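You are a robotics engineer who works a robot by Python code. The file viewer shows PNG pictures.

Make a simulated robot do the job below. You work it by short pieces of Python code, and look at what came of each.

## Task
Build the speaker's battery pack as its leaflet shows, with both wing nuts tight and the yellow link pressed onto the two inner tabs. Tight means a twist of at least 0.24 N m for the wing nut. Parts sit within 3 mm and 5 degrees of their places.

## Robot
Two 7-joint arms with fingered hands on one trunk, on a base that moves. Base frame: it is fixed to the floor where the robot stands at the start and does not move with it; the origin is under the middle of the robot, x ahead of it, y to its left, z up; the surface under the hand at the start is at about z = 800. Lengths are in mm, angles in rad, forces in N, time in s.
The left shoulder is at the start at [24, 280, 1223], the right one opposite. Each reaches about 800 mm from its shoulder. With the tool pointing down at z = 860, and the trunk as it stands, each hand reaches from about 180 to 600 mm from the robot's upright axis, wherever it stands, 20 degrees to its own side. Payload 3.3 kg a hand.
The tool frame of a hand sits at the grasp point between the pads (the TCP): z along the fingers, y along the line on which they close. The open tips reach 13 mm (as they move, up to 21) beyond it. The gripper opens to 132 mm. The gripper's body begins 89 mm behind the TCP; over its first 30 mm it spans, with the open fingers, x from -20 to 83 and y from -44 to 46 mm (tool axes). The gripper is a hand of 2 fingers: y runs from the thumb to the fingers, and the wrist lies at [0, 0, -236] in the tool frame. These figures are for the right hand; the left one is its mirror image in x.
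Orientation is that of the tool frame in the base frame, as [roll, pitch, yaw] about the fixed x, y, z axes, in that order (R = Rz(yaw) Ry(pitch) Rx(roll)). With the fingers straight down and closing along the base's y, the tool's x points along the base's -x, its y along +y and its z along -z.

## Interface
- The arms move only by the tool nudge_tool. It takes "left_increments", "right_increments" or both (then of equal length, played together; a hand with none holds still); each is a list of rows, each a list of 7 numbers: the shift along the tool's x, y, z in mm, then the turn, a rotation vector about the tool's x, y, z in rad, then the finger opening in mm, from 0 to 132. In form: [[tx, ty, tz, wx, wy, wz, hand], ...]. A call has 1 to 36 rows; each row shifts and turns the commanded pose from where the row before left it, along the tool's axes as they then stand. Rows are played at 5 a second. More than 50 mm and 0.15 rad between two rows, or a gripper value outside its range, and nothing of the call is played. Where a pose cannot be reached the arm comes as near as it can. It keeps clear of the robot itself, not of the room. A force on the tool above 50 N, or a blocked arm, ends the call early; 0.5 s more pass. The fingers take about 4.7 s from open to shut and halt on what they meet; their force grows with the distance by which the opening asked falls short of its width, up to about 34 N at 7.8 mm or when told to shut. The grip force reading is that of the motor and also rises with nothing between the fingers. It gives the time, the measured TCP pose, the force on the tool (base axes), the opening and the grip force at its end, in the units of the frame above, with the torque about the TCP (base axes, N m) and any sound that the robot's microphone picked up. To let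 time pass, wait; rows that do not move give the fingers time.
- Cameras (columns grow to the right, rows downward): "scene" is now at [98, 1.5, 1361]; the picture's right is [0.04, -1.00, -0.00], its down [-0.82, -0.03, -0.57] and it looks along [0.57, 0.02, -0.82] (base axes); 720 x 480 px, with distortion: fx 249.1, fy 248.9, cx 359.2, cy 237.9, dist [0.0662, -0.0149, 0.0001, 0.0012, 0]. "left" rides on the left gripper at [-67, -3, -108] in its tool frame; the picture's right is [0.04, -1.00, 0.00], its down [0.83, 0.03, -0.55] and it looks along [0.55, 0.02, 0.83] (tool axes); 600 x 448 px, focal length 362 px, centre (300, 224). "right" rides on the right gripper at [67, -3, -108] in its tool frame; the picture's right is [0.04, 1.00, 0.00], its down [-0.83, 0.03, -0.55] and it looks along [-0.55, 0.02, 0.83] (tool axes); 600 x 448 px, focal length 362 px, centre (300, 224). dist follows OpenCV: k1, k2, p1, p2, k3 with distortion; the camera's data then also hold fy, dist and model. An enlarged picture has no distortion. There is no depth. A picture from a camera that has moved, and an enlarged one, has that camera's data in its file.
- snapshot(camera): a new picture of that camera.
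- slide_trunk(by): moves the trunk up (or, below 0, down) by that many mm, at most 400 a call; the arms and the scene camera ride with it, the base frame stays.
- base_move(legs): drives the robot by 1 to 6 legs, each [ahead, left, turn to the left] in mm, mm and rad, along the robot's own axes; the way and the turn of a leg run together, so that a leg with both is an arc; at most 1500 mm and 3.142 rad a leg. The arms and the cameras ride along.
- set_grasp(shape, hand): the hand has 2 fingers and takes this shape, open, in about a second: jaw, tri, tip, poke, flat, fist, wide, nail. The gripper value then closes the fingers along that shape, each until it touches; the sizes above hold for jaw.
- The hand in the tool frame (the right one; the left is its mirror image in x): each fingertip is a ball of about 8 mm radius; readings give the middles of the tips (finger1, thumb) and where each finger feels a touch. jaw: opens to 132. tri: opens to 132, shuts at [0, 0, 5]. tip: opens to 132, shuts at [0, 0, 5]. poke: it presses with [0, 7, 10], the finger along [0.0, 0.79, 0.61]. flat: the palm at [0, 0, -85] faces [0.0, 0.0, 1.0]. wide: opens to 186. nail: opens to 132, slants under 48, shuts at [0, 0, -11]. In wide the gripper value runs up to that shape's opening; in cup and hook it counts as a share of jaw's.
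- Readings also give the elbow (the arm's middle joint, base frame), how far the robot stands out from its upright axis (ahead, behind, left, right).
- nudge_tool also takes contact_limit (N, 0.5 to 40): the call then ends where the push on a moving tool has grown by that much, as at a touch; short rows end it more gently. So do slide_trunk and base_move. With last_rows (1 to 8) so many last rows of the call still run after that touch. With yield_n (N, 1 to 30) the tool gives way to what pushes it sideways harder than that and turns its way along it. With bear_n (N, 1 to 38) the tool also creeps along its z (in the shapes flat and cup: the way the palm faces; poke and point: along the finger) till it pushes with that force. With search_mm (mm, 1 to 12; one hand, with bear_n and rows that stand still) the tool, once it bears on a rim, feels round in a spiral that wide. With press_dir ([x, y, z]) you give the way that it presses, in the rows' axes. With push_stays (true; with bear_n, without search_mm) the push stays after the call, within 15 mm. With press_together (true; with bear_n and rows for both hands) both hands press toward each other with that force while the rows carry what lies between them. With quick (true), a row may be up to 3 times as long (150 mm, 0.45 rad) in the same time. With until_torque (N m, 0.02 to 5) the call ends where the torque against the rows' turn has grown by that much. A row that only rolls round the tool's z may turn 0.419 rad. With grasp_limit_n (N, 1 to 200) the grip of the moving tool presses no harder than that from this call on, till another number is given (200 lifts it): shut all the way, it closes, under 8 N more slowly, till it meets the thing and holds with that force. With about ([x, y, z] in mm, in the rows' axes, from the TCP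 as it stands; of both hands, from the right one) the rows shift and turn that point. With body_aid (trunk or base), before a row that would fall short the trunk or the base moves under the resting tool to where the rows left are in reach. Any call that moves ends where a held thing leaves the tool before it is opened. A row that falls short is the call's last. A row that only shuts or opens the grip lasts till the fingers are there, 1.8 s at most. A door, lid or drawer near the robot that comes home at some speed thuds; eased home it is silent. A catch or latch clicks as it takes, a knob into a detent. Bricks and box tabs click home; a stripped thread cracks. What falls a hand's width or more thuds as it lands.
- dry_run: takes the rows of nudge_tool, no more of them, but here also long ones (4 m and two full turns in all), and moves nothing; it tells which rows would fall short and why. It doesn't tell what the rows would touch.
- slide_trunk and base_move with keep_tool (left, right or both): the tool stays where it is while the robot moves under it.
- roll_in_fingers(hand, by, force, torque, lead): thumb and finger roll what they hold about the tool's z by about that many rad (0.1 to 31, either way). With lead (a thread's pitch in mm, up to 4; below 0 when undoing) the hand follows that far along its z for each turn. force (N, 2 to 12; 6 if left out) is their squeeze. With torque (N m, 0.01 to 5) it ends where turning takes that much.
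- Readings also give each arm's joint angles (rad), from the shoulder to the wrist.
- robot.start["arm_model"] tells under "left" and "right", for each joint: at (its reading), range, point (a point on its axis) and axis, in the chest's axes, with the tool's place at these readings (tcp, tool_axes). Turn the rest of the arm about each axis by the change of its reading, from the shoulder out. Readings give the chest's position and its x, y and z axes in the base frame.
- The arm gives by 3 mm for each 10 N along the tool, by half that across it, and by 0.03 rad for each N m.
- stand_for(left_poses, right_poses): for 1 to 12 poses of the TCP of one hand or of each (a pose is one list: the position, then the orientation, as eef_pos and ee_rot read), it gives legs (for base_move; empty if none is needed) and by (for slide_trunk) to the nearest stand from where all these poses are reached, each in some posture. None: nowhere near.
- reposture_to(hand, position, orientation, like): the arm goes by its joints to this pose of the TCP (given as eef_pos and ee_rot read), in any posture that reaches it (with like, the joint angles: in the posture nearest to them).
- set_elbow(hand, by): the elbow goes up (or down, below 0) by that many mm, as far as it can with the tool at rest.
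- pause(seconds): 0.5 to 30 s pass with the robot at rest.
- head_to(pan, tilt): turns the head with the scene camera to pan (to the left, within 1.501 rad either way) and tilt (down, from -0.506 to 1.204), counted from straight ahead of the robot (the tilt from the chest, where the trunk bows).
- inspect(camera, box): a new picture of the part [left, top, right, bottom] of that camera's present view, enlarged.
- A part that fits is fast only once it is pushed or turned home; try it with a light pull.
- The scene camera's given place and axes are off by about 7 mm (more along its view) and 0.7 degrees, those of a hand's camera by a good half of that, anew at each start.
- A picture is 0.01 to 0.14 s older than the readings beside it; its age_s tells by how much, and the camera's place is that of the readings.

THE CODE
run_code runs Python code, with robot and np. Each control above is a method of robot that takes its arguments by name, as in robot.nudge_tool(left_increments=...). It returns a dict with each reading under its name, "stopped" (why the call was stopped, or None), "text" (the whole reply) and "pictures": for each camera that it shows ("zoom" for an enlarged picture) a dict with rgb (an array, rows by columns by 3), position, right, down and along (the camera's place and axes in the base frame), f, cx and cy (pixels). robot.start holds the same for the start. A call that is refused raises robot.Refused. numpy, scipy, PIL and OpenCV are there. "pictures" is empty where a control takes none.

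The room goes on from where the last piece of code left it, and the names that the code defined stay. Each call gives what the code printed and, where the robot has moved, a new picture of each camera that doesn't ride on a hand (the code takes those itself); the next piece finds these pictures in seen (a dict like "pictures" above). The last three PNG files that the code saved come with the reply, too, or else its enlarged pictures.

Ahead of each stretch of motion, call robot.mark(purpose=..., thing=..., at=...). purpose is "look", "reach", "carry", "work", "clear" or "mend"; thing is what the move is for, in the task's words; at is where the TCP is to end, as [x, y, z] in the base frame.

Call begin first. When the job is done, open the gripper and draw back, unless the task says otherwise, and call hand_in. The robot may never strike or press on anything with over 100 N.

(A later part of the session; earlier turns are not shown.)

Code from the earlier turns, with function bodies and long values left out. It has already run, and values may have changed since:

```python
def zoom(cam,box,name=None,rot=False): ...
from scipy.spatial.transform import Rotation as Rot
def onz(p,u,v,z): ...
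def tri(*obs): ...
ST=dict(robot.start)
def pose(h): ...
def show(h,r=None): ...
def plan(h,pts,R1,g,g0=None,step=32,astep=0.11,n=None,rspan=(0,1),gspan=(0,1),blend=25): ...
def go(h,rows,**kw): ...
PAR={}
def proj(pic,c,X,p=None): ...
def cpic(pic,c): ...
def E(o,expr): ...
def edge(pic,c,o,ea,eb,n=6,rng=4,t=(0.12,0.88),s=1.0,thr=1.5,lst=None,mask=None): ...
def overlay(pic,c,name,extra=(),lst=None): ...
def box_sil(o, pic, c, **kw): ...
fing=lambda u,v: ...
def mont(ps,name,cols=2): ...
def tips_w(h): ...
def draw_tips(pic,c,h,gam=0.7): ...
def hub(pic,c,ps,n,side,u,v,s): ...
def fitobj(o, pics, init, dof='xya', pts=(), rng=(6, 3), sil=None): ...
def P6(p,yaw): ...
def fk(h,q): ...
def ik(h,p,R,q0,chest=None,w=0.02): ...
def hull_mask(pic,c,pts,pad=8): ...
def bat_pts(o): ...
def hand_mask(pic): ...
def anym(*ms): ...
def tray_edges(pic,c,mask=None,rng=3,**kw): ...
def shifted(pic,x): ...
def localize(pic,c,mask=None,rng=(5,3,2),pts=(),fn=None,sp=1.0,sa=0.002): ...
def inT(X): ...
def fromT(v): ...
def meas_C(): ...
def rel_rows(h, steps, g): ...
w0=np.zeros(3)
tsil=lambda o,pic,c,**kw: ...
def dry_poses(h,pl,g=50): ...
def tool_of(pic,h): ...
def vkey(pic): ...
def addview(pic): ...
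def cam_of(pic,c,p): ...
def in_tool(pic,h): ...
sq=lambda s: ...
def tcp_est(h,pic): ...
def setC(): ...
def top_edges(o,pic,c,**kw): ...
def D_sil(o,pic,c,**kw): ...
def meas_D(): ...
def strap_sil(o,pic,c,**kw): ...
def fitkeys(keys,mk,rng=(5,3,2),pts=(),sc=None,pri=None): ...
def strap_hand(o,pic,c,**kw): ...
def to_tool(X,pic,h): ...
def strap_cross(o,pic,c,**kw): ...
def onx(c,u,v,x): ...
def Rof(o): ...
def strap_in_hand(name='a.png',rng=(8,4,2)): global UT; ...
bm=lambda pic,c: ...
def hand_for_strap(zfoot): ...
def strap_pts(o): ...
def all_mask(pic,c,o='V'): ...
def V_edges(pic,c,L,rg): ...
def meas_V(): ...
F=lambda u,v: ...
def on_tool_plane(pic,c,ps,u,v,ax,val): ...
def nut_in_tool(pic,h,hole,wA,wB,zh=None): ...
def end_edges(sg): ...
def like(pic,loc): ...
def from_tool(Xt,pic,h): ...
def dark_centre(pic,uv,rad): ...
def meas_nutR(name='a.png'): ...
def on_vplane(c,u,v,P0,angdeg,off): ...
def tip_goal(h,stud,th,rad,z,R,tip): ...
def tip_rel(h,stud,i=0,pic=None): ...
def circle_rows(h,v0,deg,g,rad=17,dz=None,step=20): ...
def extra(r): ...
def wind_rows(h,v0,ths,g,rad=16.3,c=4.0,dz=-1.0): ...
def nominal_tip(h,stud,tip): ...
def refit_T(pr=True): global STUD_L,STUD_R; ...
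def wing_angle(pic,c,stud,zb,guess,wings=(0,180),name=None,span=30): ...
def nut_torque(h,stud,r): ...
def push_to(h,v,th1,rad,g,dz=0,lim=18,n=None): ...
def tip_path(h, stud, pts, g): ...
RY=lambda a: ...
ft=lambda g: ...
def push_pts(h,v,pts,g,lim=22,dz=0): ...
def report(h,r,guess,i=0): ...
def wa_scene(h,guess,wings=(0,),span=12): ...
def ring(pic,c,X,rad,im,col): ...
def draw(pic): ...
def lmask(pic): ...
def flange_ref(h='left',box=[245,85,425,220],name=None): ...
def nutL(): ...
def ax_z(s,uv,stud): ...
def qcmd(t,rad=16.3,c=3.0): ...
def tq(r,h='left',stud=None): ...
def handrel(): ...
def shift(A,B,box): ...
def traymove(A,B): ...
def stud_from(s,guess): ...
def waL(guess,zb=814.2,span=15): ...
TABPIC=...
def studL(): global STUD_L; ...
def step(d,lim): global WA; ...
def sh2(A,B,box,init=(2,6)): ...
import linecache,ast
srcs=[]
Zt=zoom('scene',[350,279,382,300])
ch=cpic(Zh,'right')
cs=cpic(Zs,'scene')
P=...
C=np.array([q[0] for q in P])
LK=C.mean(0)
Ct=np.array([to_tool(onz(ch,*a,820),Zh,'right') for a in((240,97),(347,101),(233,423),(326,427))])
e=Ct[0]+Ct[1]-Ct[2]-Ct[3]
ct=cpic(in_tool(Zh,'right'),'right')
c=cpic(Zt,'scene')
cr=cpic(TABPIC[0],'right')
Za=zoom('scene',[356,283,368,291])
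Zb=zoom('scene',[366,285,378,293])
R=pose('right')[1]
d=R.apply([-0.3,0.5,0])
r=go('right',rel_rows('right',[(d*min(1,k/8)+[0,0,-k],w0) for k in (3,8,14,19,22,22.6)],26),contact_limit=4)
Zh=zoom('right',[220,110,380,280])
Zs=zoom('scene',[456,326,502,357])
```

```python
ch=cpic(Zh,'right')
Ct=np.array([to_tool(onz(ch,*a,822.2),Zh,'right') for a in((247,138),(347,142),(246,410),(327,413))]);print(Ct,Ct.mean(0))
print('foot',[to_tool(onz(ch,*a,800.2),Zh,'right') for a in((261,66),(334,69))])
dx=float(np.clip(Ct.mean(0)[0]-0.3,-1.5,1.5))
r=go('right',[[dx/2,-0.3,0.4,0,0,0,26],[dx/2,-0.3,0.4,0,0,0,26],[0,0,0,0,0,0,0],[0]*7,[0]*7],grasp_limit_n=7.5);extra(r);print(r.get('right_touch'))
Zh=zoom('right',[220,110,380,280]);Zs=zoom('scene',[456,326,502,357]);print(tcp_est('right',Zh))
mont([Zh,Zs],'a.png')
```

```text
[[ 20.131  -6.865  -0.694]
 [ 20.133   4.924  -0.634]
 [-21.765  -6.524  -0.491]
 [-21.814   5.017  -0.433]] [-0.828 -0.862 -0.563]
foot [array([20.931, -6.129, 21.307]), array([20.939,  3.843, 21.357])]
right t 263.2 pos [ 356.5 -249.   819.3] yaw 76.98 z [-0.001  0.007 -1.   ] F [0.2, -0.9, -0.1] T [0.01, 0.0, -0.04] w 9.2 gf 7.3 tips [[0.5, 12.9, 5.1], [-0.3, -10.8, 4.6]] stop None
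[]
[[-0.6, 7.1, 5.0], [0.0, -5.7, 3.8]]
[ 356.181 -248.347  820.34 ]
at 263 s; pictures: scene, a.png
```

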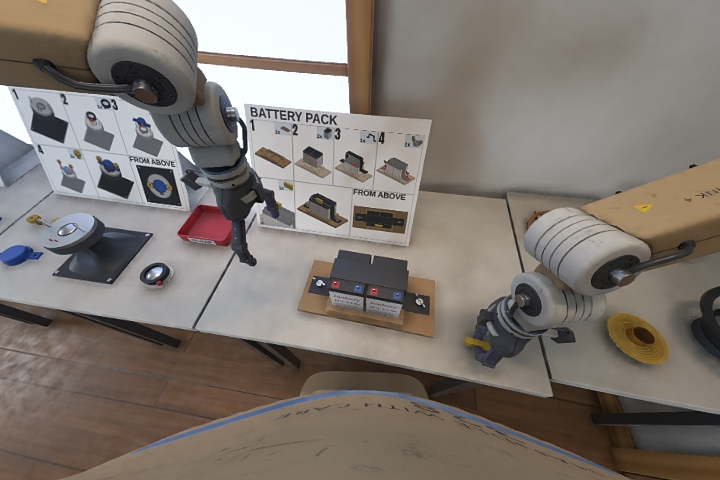

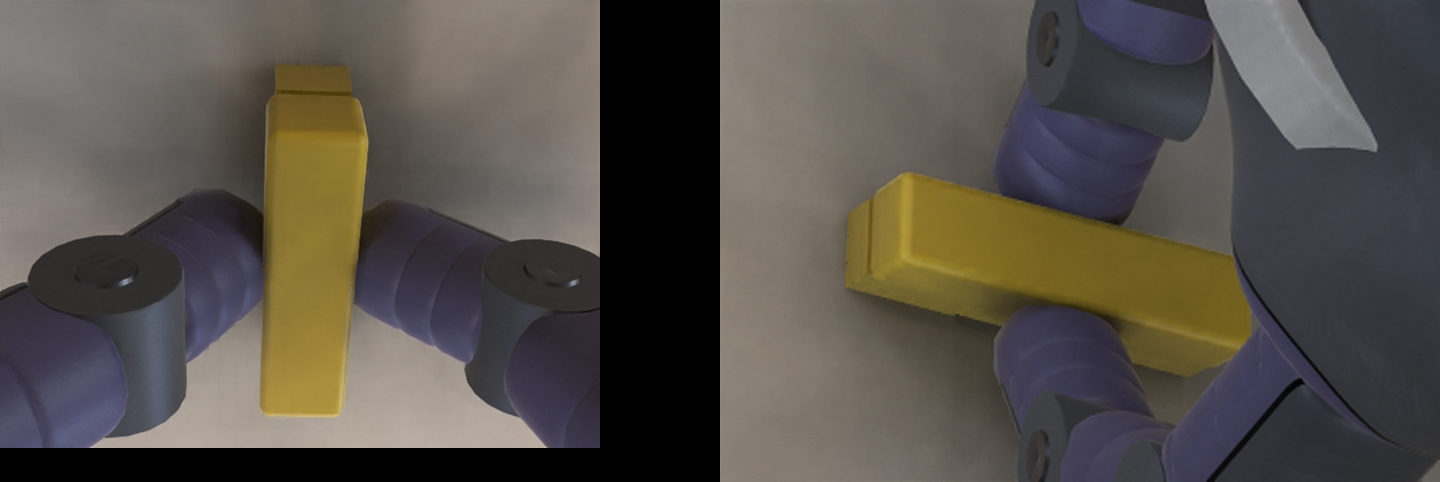

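```python
Zh0=Zh;ch=cpic(in_tool(Zh,'right'),'right')
Ct=np.array([onz(ch,*a,-1.9) for a in((266,137),(368,141),(261,413),(343,416))]);print(Ct,Ct.mean(0))
print('foot',[onz(ch,*a,20.1) for a in((275,64),(349,67))])
LT=Ct.mean(0)*[1,1,0]
TABC=E('T','-34.35,-0.3,112.1')(PAR);R1=RY(0.3);tg=TABC-R1.apply(LT);tg[2]=948
robot.mark(purpose='carry',thing='yellow link',at=[float(tg[0]),float(tg[1]),932.5])
p,R=pose('right')
rows=plan('right',[p+[0,0,55],(385,-150,955),(tg[0]-1,tg[1]-5,962),tg],R1,0,step=20,blend=35)
t=robot.dry_run(right_increments=rows)['text'];print(t)
if t.startswith('every row'):
    r=go('right',rows+[[0]*7]);extra(r);print(r.get('right_touch'))
    Zh=zoom('right',[220,110,380,280]);Zs=zoom('scene',[343,266,391,298]);print(tcp_est('right',Zh),tg)
    mont([Zh,Zs,robot.snapshot(camera='right')['pictures']['right'],robot.snapshot(camera='left')['pictures']['left']],'a.png')
```

```text
[[ 20.9    -4.603  -1.9  ]
 [ 20.94    7.273  -1.9  ]
 [-21.013  -4.348  -1.9  ]
 [-21.006   7.201  -1.9  ]] [-0.045  1.381 -1.9  ]
foot [array([21.735, -4.207, 20.1  ]), array([21.768,  5.791, 20.1  ])]
every row is in reach
right fingertips at the last pose, as now bent (base frame): [[408.0, -19.0, 943.0], [432.0, -23.0, 945.0]]
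right t 268.0 pos [420.9 -21.4 948.2] yaw 80.65 z [ 0.002 -0.005 -1.   ] F [-0.7, 0.2, 0.8] T [-0.03, -0.03, 0.0] w 9.2 gf 7.2 tips [[0.5, 12.9, 5.1], [-0.3, -10.8, 4.6]] stop None
[]
[[1.5, 6.8, 4.7], [-0.3, -4.8, 4.3]]
[420.656 -20.607 947.93 ] [419.887 -21.507 948.   ]
at 268 s; pictures: scene, a.png
```

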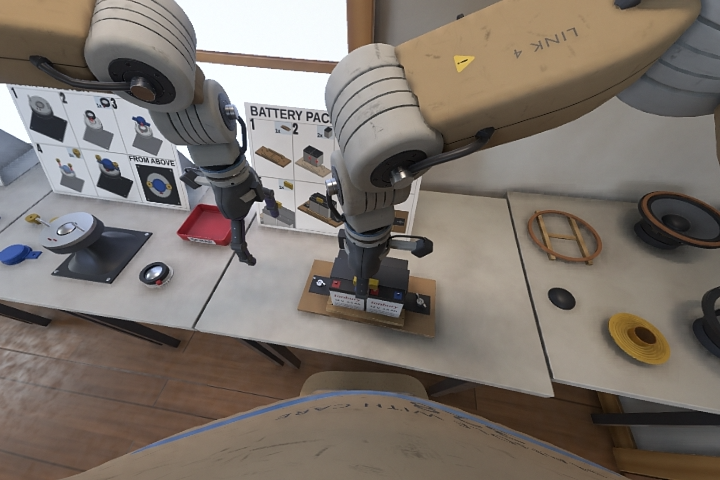

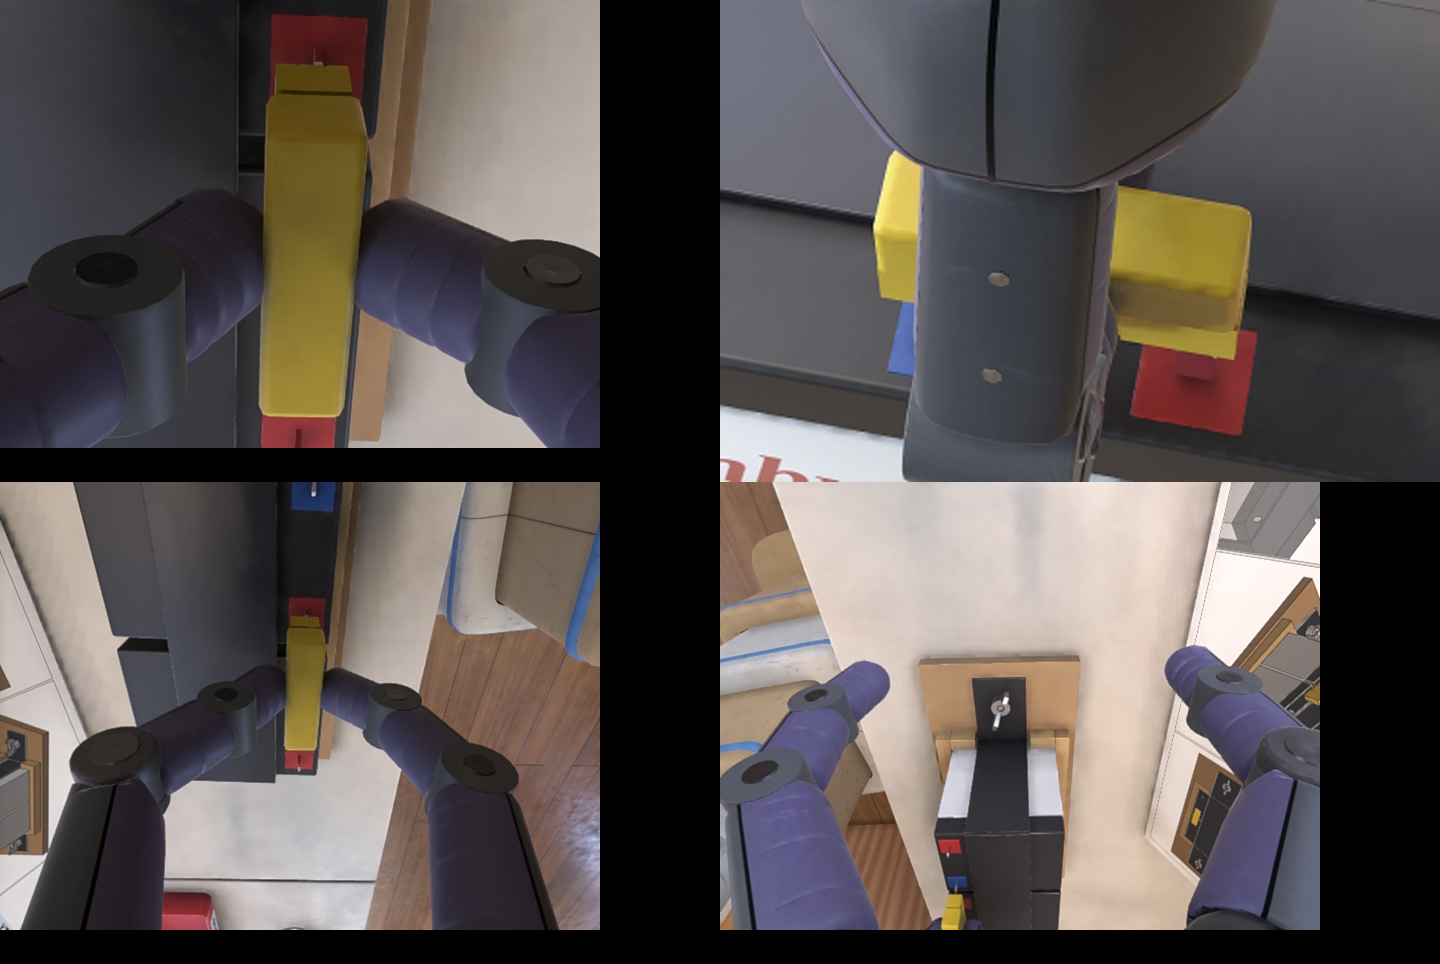

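```python
def views():
    global Zr,Zl,Zs
    Zr=zoom('right',[257,95,357,170]);Zl=zoom('left',[186,373,286,448]);Zs=zoom('scene',[350,274,382,295])
    g=lambda P:(255*(np.asarray(P['rgb'])/255.)**0.7).astype(np.uint8)
    mont([g(Zr),g(Zl),g(Zs)],'a.png')
views()
```

```text
at 268 s; pictures: a.png
```

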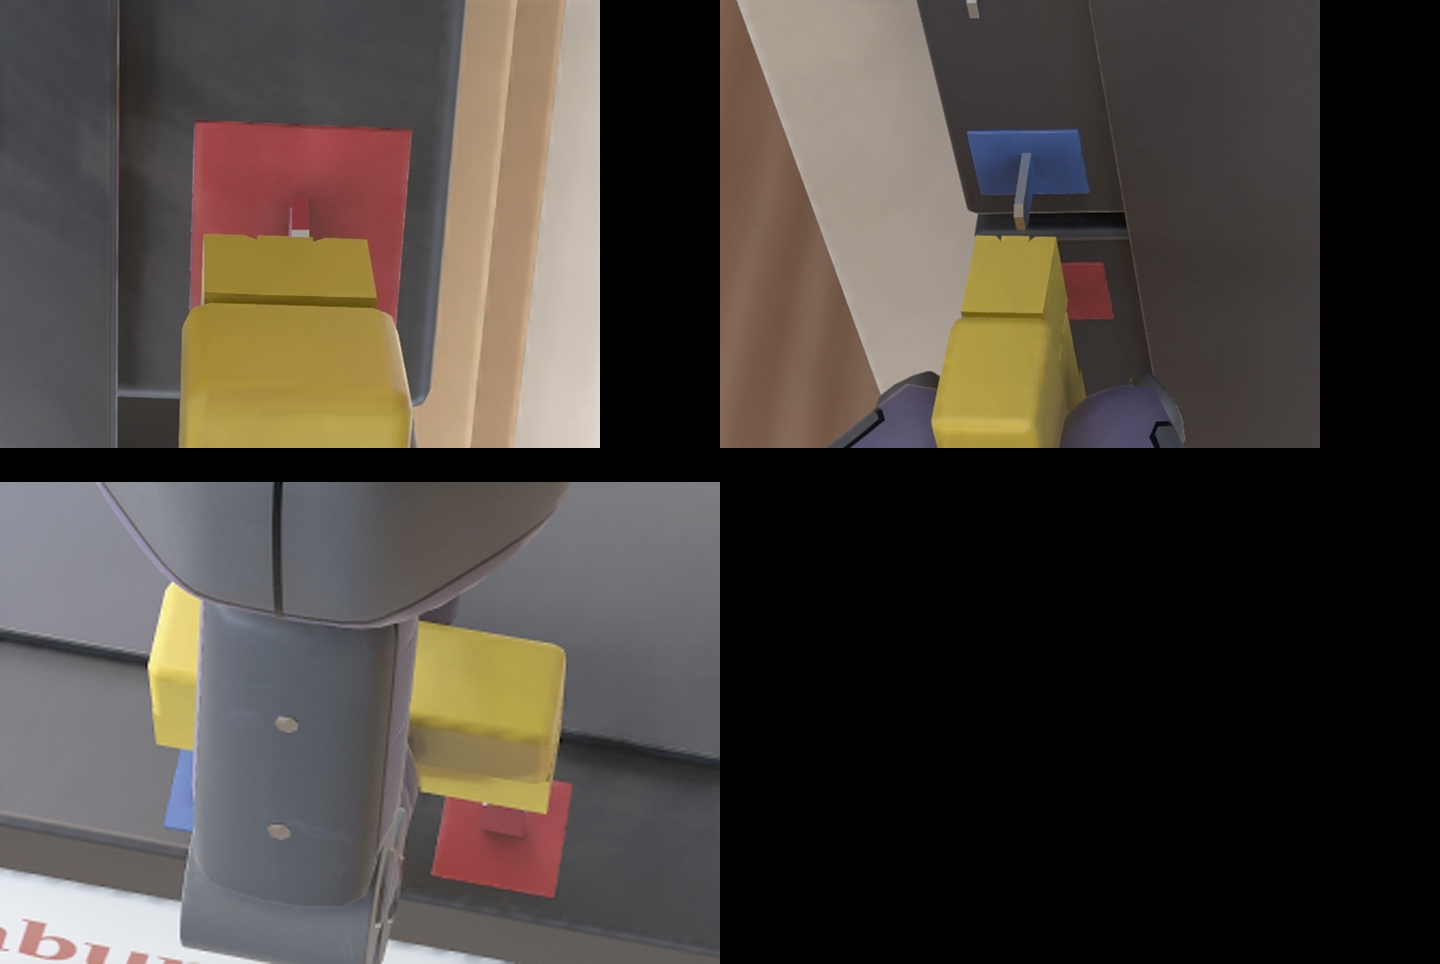

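```python
cr,cl,cs=cpic(Zr,'right'),cpic(Zl,'left'),cpic(Zs,'scene')
def T_(*o): x,e=tri(*o);return inT(x),e
fR=T_((cr,367,239),(cs,548,331));fL=T_((cl,256,236),(cs,156,262));sR_=T_((cr,411,130),(cs,554,414));sL_=T_((cl,248,131),(cs,166,344))
print(fR,sR_,fL,sL_,sep='\n')
zR=fR[0][2]+PAR['zt'];zsR=sR_[0][2]+PAR['zt'];zL=fL[0][2]+PAR['zt'];zsL=sL_[0][2]+PAR['zt']
oR=inT(onz(cr,285.5,236.5,zR))-inT(onz(cr,303.5,125.5,zsR));oL=inT(onz(cl,295.5,236.5,zL))-inT(onz(cl,302.5,130,zsL))
print('end of foot minus outer edge of square: right',oR,'left',oL,'mean',(oR+oL)/2,'yaw err deg',np.degrees((oR[0]-oL[0])/43))
```

```text
(array([-38.378, -20.89 , 128.052]), [0.03, 0.03])
(array([-41.569, -22.913, 113.124]), [0.02, 0.02])
(array([-38.421,  23.479, 126.742]), [0.29, 0.29])
(array([-41.86 ,  21.994, 112.423]), [0.39, 0.39])
end of foot minus outer edge of square: right [ 1.106  2.12  14.928] left [ 1.342  1.14  14.319] mean [ 1.224  1.63  14.623] yaw err deg -0.31423824651633164
at 268 s; pictures: none, as the robot has not moved
```

```python
p,R=pose('right');w=R.apply([-0.012,0,0])+[0,0,0.004]
arm=R.apply([0,0.8,20]);d=fromT([-1.2,-1.6,0])+arm-Rot.from_rotvec(w).apply(arm)
r=go('right',rel_rows('right',[(d*.5+[0,0,-1],w*.5),(d+[0,0,-2.2],w),(d+[0,0,-3.6],w),(d+[0,0,-3.6],w)],0),contact_limit=4);extra(r)
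print(tcp_est('right',robot.snapshot(camera='right')['pictures']['right']));views()
```

```text
right t 269.0 pos [419.8 -21.7 945. ] yaw 81.05 z [-0.011 -0.005 -1.   ] F [-0.2, 0.2, 0.1] T [-0.03, 0.03, 0.01] w 9.2 gf 7.8 tips [[0.5, 12.9, 5.1], [-0.3, -10.8, 4.6]] stop None
[]
[419.558 -21.934 945.033]
at 269 s; pictures: scene, a.png
```

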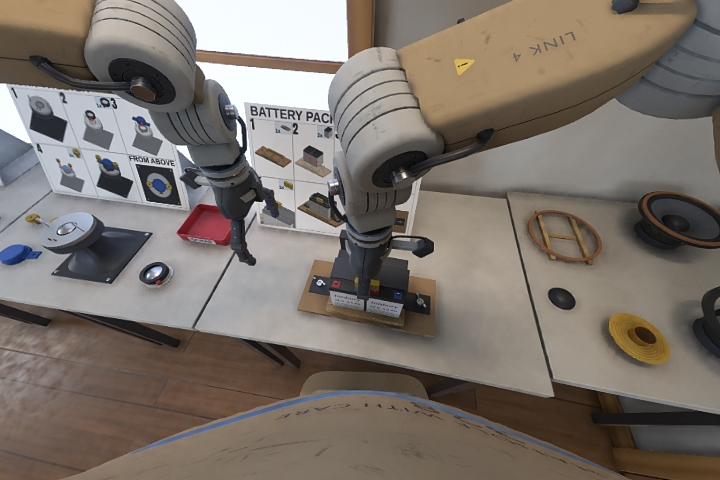

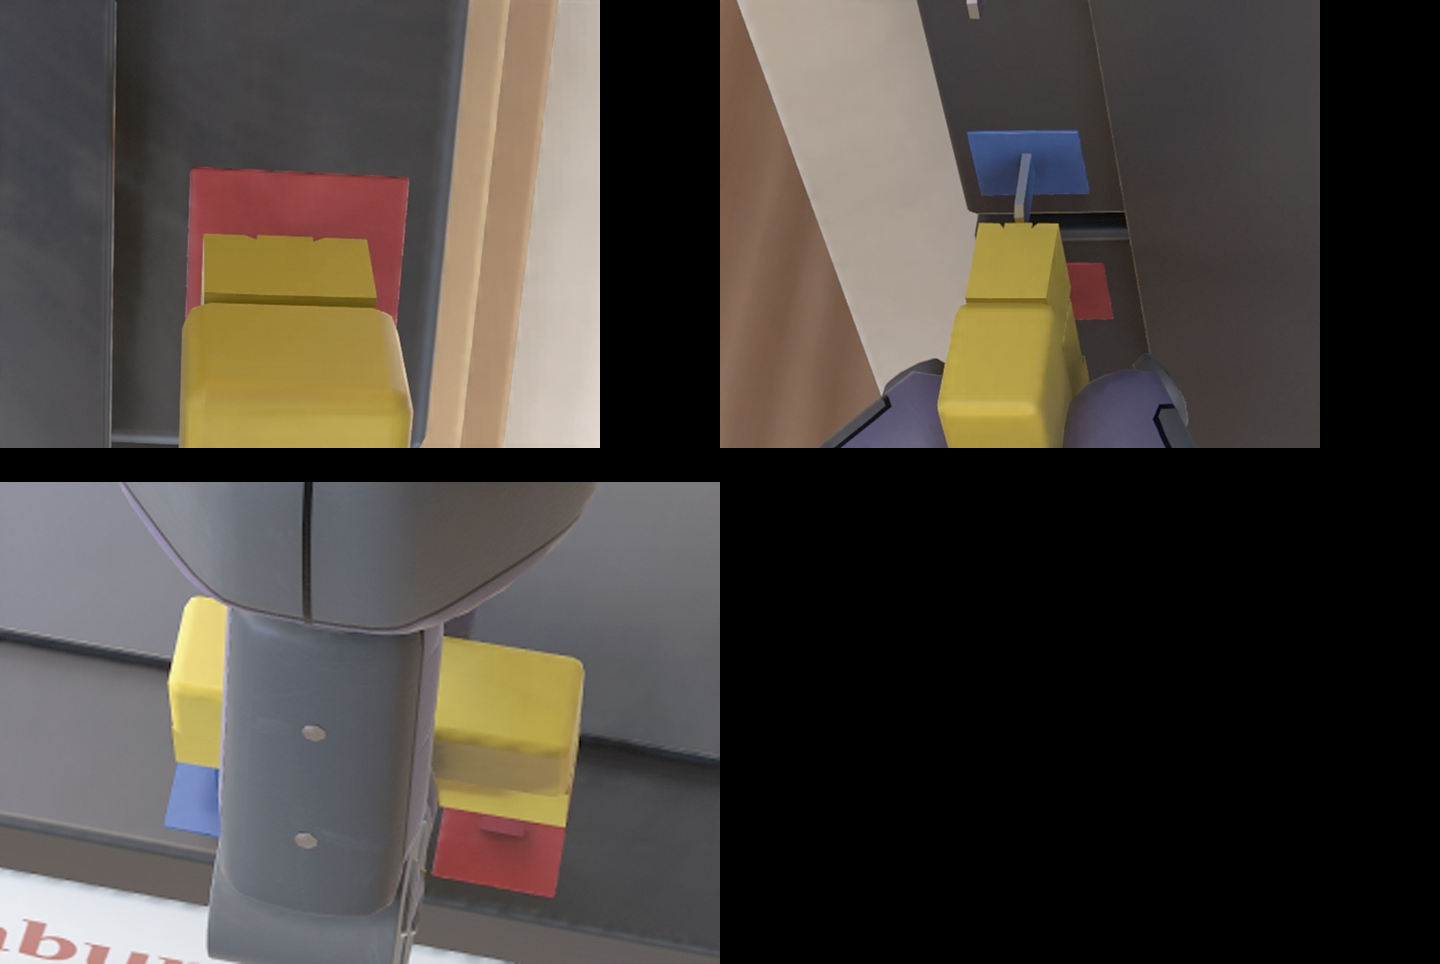

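```python
cr,cl,cs=cpic(Zr,'right'),cpic(Zl,'left'),cpic(Zs,'scene')
fR=T_((cr,367,239),(cs,565,344.5));fL=T_((cl,259.5,224),(cs,175,280));sR_=T_((cr,409,178),(cs,554,414));sL_=T_((cl,248,131.5),(cs,166,344))
print(fR,sR_,fL,sL_,sep='\n')
zR=fR[0][2]+PAR['zt'];zsR=sR_[0][2]+PAR['zt'];zL=fL[0][2]+PAR['zt'];zsL=sL_[0][2]+PAR['zt']
oR=inT(onz(cr,285.5,236.5,zR))-inT(onz(cr,300,173,zsR));oL=inT(onz(cl,298.7,224,zL))-inT(onz(cl,302.5,131,zsL))
print('right',oR,'left',oL,'mean',(oR+oL)/2,'yaw err deg',np.degrees((oR[0]-oL[0])/43))
```

```text
(array([-38.616, -23.199, 125.374]), [0.28, 0.28])
(array([-41.845, -23.136, 113.403]), [0.29, 0.29])
(array([-38.814,  21.25 , 123.874]), [0.23, 0.23])
(array([-41.862,  22.003, 112.391]), [0.41, 0.41])
right [ 1.069  0.006 11.971] left [ 1.064 -0.954 11.482] mean [ 1.067 -0.474 11.727] yaw err deg 0.006622905084685103
at 269 s; pictures: none, as the robot has not moved
```

```python
d=fromT([-1.15,0.3,0])
r=go('right',rel_rows('right',[(d*.7+[0,0,-0.7],w0),(d+[0,0,-2],w0),(d+[0,0,-2],w0)],0),contact_limit=4);extra(r)
print(tcp_est('right',robot.snapshot(camera='right')['pictures']['right']));views()
```

```text
right t 269.9 pos [421.2 -21.9 942.6] yaw 81.05 z [-0.011 -0.005 -1.   ] F [0.2, -0.6, 0.0] T [-0.01, 0.06, -0.01] w 9.2 gf 7.1 tips [[0.5, 12.9, 5.1], [-0.3, -10.8, 4.6]] stop None
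[]
[420.108 -21.434 943.233]
at 270 s; pictures: scene, a.png
```

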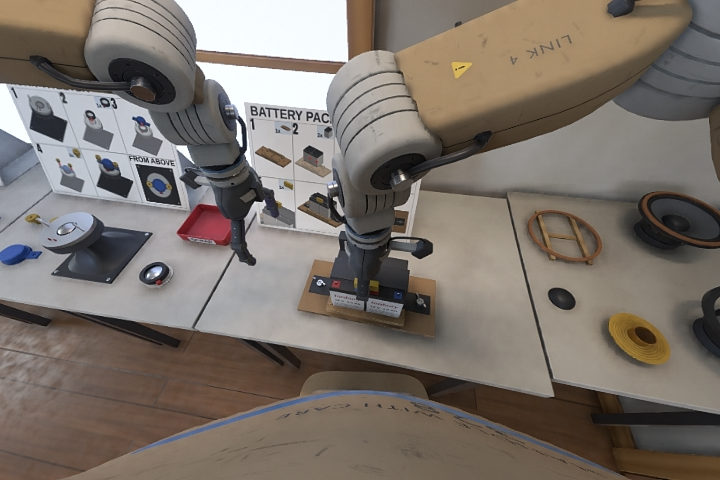

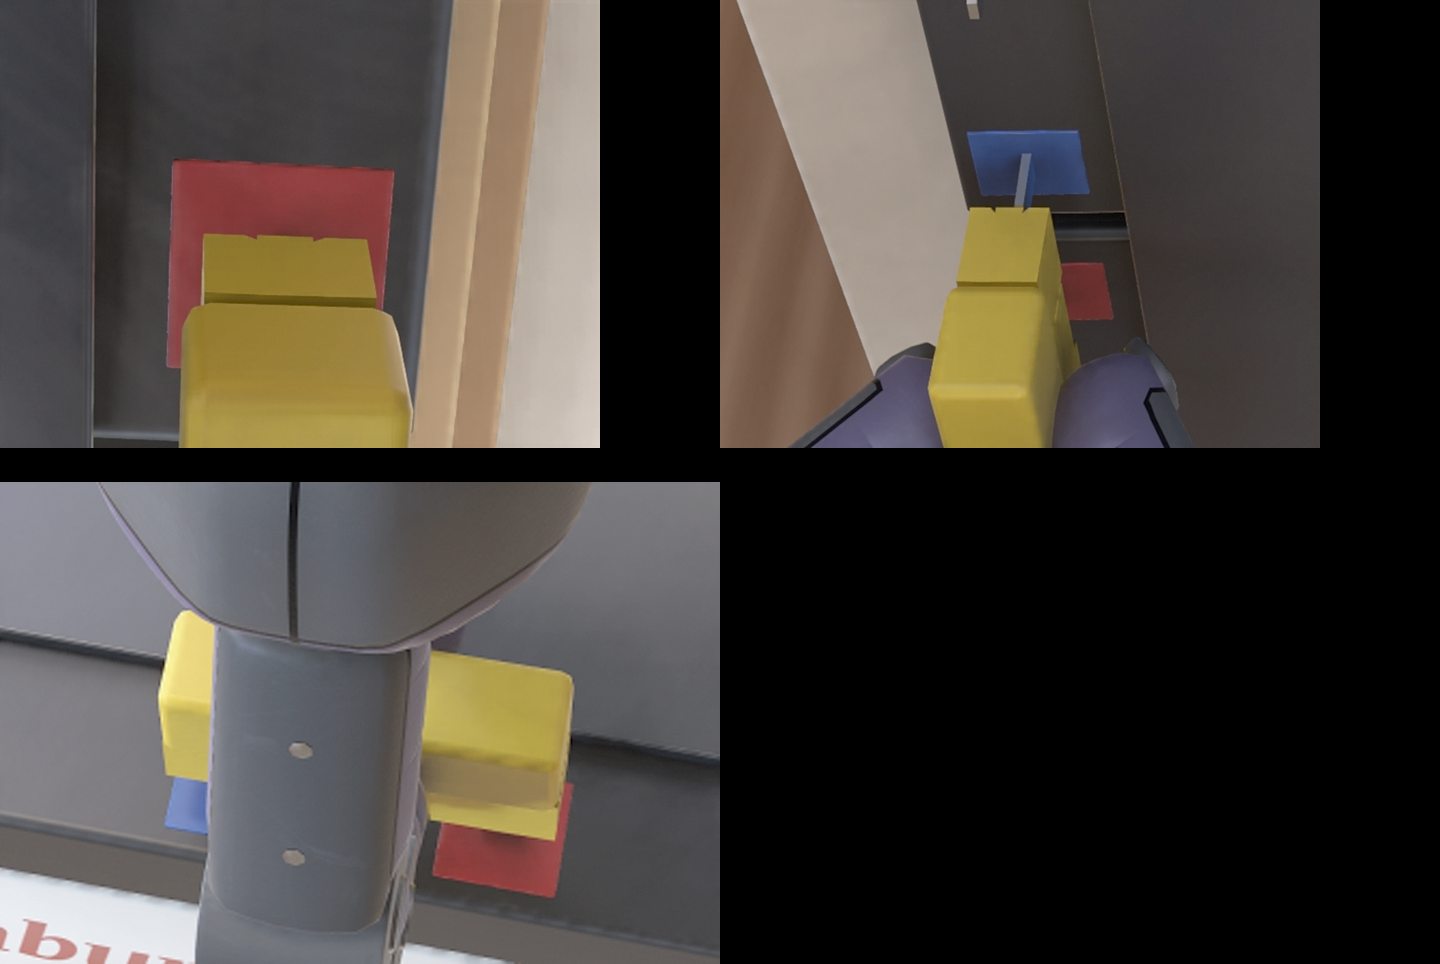

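```python
robot.mark(purpose='work',thing='yellow link',at=[419.5,-21.5,932.5])
r=go('right',[[0.15,0,0.5,0,0,0,0]]*2+[[0]*7]*8,bear_n=5);extra(r);print(r.get('right_touch'),r.get('right_mean force'))
print(tcp_est('right',robot.snapshot(camera='right')['pictures']['right']));views()
```

```text
right t 272.1 pos [419.6 -20.9 932.2] yaw 81.05 z [-0.011 -0.005 -1.   ] F [-0.7, -0.2, 3.8] T [0.03, -0.02, 0.01] w 9.3 gf 7.5 tips [[0.5, 12.9, 5.1], [-0.3, -10.8, 4.6]] stop None
['heard: snap']
[[-0.2, 6.1, 5.4], [-0.1, -4.6, 4.7]] [-0.12, 0.05, 1.39]
[419.658 -20.884 932.533]
at 272 s; pictures: scene, a.png
```

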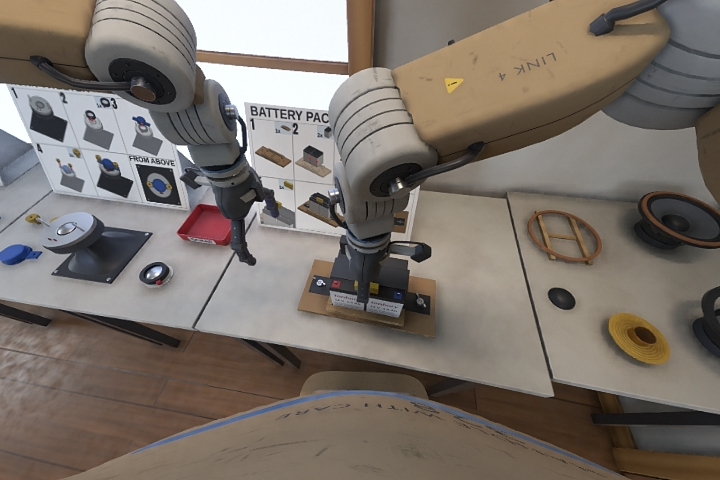

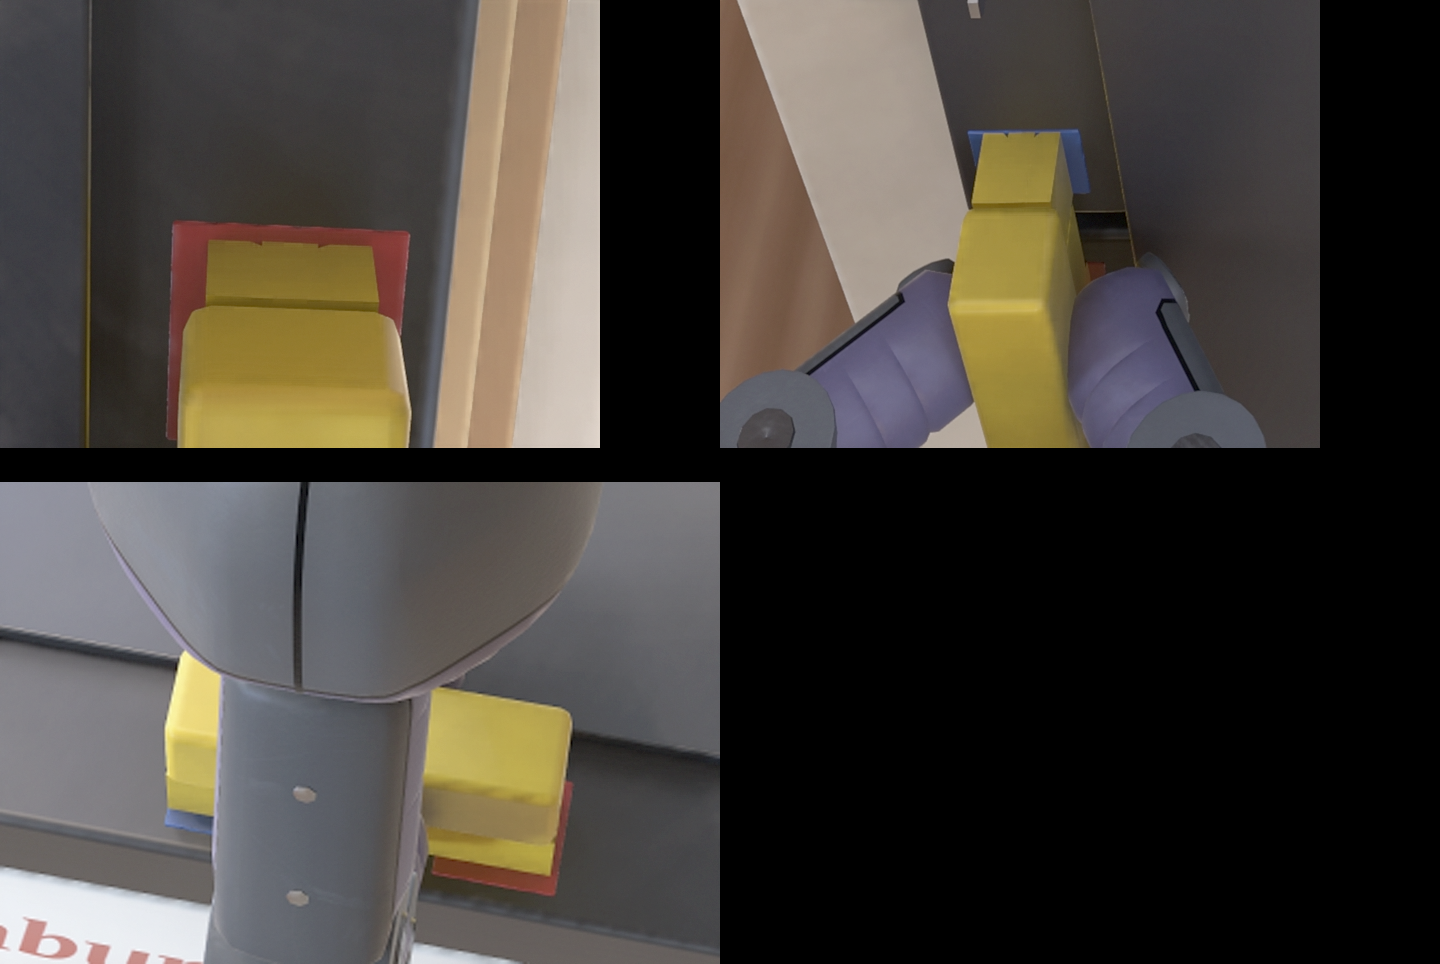

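```python
r=go('right',[[0]*7]*5,bear_n=8);extra(r);print(r.get('right_touch'),r.get('right_mean force'))
Zl0=zoom('left',[186,373,286,448])
Fz=r['right_contact_force'][2]
up=0.3*max(Fz,r['right_mean force'][2])+0.3
for k in range(3):
    r=go('right',[[0,0,-up/2,0,0,0,0]]*2+[[0]*7]*3);extra(r);Fm=r['right_mean force'];print(up,Fm)
    if Fm[2]<-1.3 or 'heard' in r['text']: break
    up=float(np.clip(0.3*(Fm[2]+2.2),0.4,1.5))
views();Zl1=zoom('left',[186,373,286,448]);print(tcp_est('right',Zr));mont([Zl0,Zl1,Zr,Zs],'a.png')
```

```text
right t 273.3 pos [419.6 -21.  931.9] yaw 80.93 z [-0.009 -0.006 -1.   ] F [0.2, -0.2, 7.2] T [0.0, 0.01, -0.01] w 9.6 gf 7.5 tips [[0.5, 12.9, 5.1], [-0.3, -10.8, 4.6]] stop None
[]
[[0.1, 7.1, 4.0], [0.5, -5.2, 3.7]] [-0.26, -0.24, 6.47]
right t 274.4 pos [420.6 -21.9 932.8] yaw 81.05 z [-0.011 -0.005 -1.   ] F [-1.1, -0.7, 2.4] T [-0.01, 0.04, 0.0] w 9.1 gf 7.4 tips [[0.5, 12.9, 5.1], [-0.3, -10.8, 4.6]] stop None
[]
2.46 [-1.05, -0.15, 2.4]
right t 275.5 pos [420.6 -21.9 932.9] yaw 81.05 z [-0.011 -0.005 -1.   ] F [-1.4, -0.5, 1.2] T [0.0, 0.06, 0.01] w 9.1 gf 7.7 tips [[0.5, 12.9, 5.1], [-0.3, -10.8, 4.6]] stop None
[]
1.38 [-0.96, -0.36, 0.98]
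right t 276.6 pos [419.4 -22.4 932.7] yaw 81.05 z [-0.011 -0.005 -1.   ] F [-0.6, -0.2, -1.2] T [0.02, 0.0, 0.02] w 9.0 gf 7.7 tips [[0.5, 12.9, 5.1], [-0.3, -10.8, 4.6]] stop None
[]
0.954 [-0.91, -0.02, -0.61]
[420.008 -21.834 933.733]
at 277 s; pictures: scene, a.png
```

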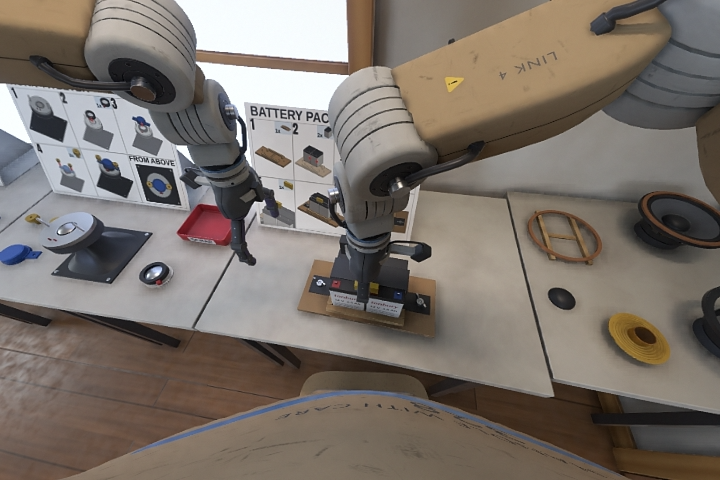

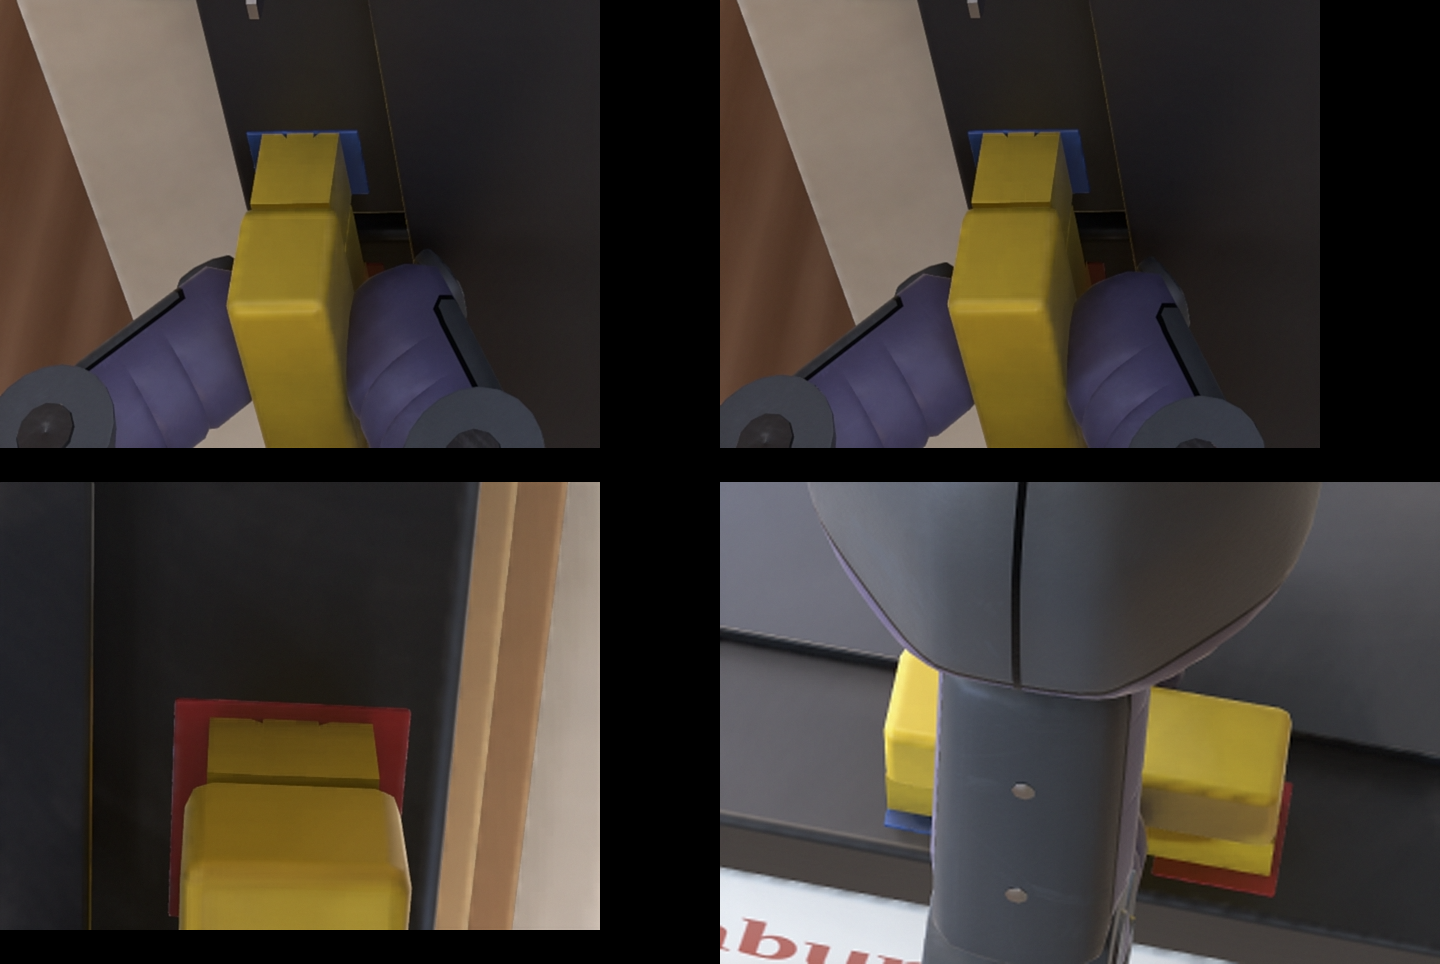

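```python
r=go('right',[[0,0,-0.5,0,0,0,0]]*2+[[0]*7]*3);extra(r);print(r['right_mean force'])
Zl1=zoom('left',[186,373,286,448]);print('link',sh2(Zl0,Zl1,[255,170,335,320],(0,0)),'battery',sh2(Zl0,Zl1,[235,2,275,35],(0,0)))
views()
```

```text
right t 277.7 pos [418.7 -22.5 933.8] yaw 80.93 z [-0.011 -0.005 -1.   ] F [0.7, -0.4, -3.6] T [0.0, 0.04, 0.02] w 8.5 gf 7.6 tips [[0.5, 12.9, 5.1], [0.0, -11.0, 5.2]] stop None
[]
[0.45, 0.23, -3.92]
link (array([-0.23, -0.66]), 0.99) battery (array([-0.17, -0.93]), 0.999)
at 278 s; pictures: scene, a.png
```

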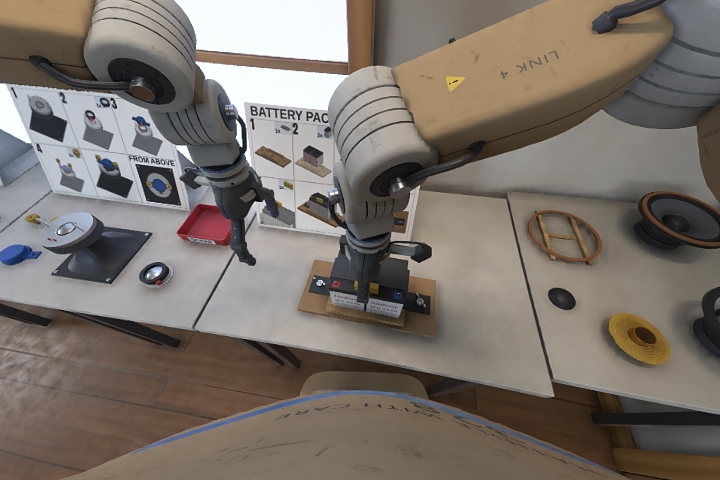

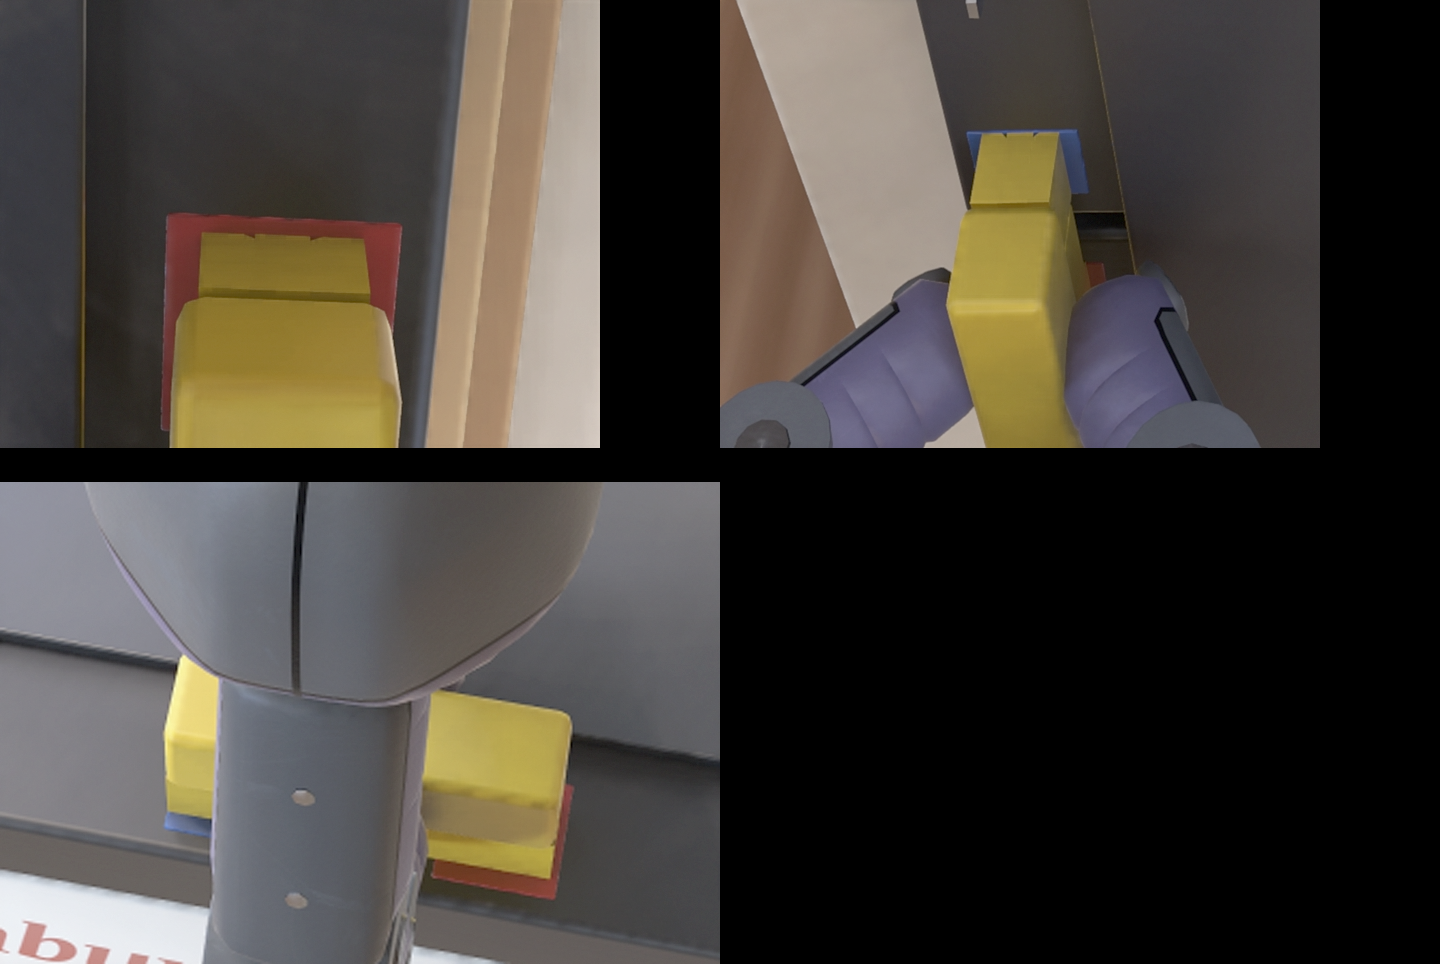

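```python
end=(400,-215,1005)
robot.mark(purpose='clear',thing='yellow link',at=list(end))
r=go('right',[[0,0,0.8,0,0,0,32],[0,0,0,0,0,0,32]],grasp_limit_n=200);extra(r)
p,R=pose('right')
if ST['right_gripper_width']>20:
    rows=plan('right',[p+[0,0,55],end],RY(0),80,g0=32,step=26,gspan=(0.1,0.6))
    r=go('right',rows);extra(r)
    s=refit_T();studL();a,o=waL(71);a3,o3=wa_scene('right',36)
    mont([s,zoom('scene',[292,180,420,240]),zoom('scene',[343,274,391,306]),zoom('left',[150,160,420,448])],'a.png')
    mont([o,o3,robot.snapshot(camera='right')['pictures']['right'],zoom('right',[200,190,420,400])],'b.png');show('left')
```

```text
right t 278.9 pos [418.8 -22.3 934. ] yaw 81.05 z [-0.011 -0.005 -1.   ] F [0.3, -0.5, 0.5] T [0.0, 0.01, 0.01] w 31.8 gf 0.1 tips [[-0.6, 23.6, 5.2], [0.6, -25.2, 5.8]] stop None
[]
right t 282.5 pos [ 401.3 -214.6 1005. ] yaw 80.59 z [-0.003  0.005 -1.   ] F [0.2, 0.0, -0.1] T [0.02, 0.02, -0.02] w 78.0 gf 0.1 tips [[0.3, 48.6, 4.8], [-0.3, -49.3, 5.8]] stop None
[]
T {'x': 452.42, 'y': -26.63, 'a': np.float64(-9.42)} med 0.14 39
stud [471.416  86.933 823.8  ]
wing angle 70.5 shift [0. 0.]
wing angle 36.0 shift [0. 0.]
left t 282.5 pos [507.2 181.3 961.2] yaw 82.02 z [-0.     0.004 -1.   ] F [0.5, 0.7, -0.4] T [-0.03, 0.02, -0.01] w 99.6 gf 0.1 tips [[0.2, 58.1, 5.6], [-0.5, -59.1, 4.3]] stop None
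at 282 s; pictures: scene, a.png, b.png
```

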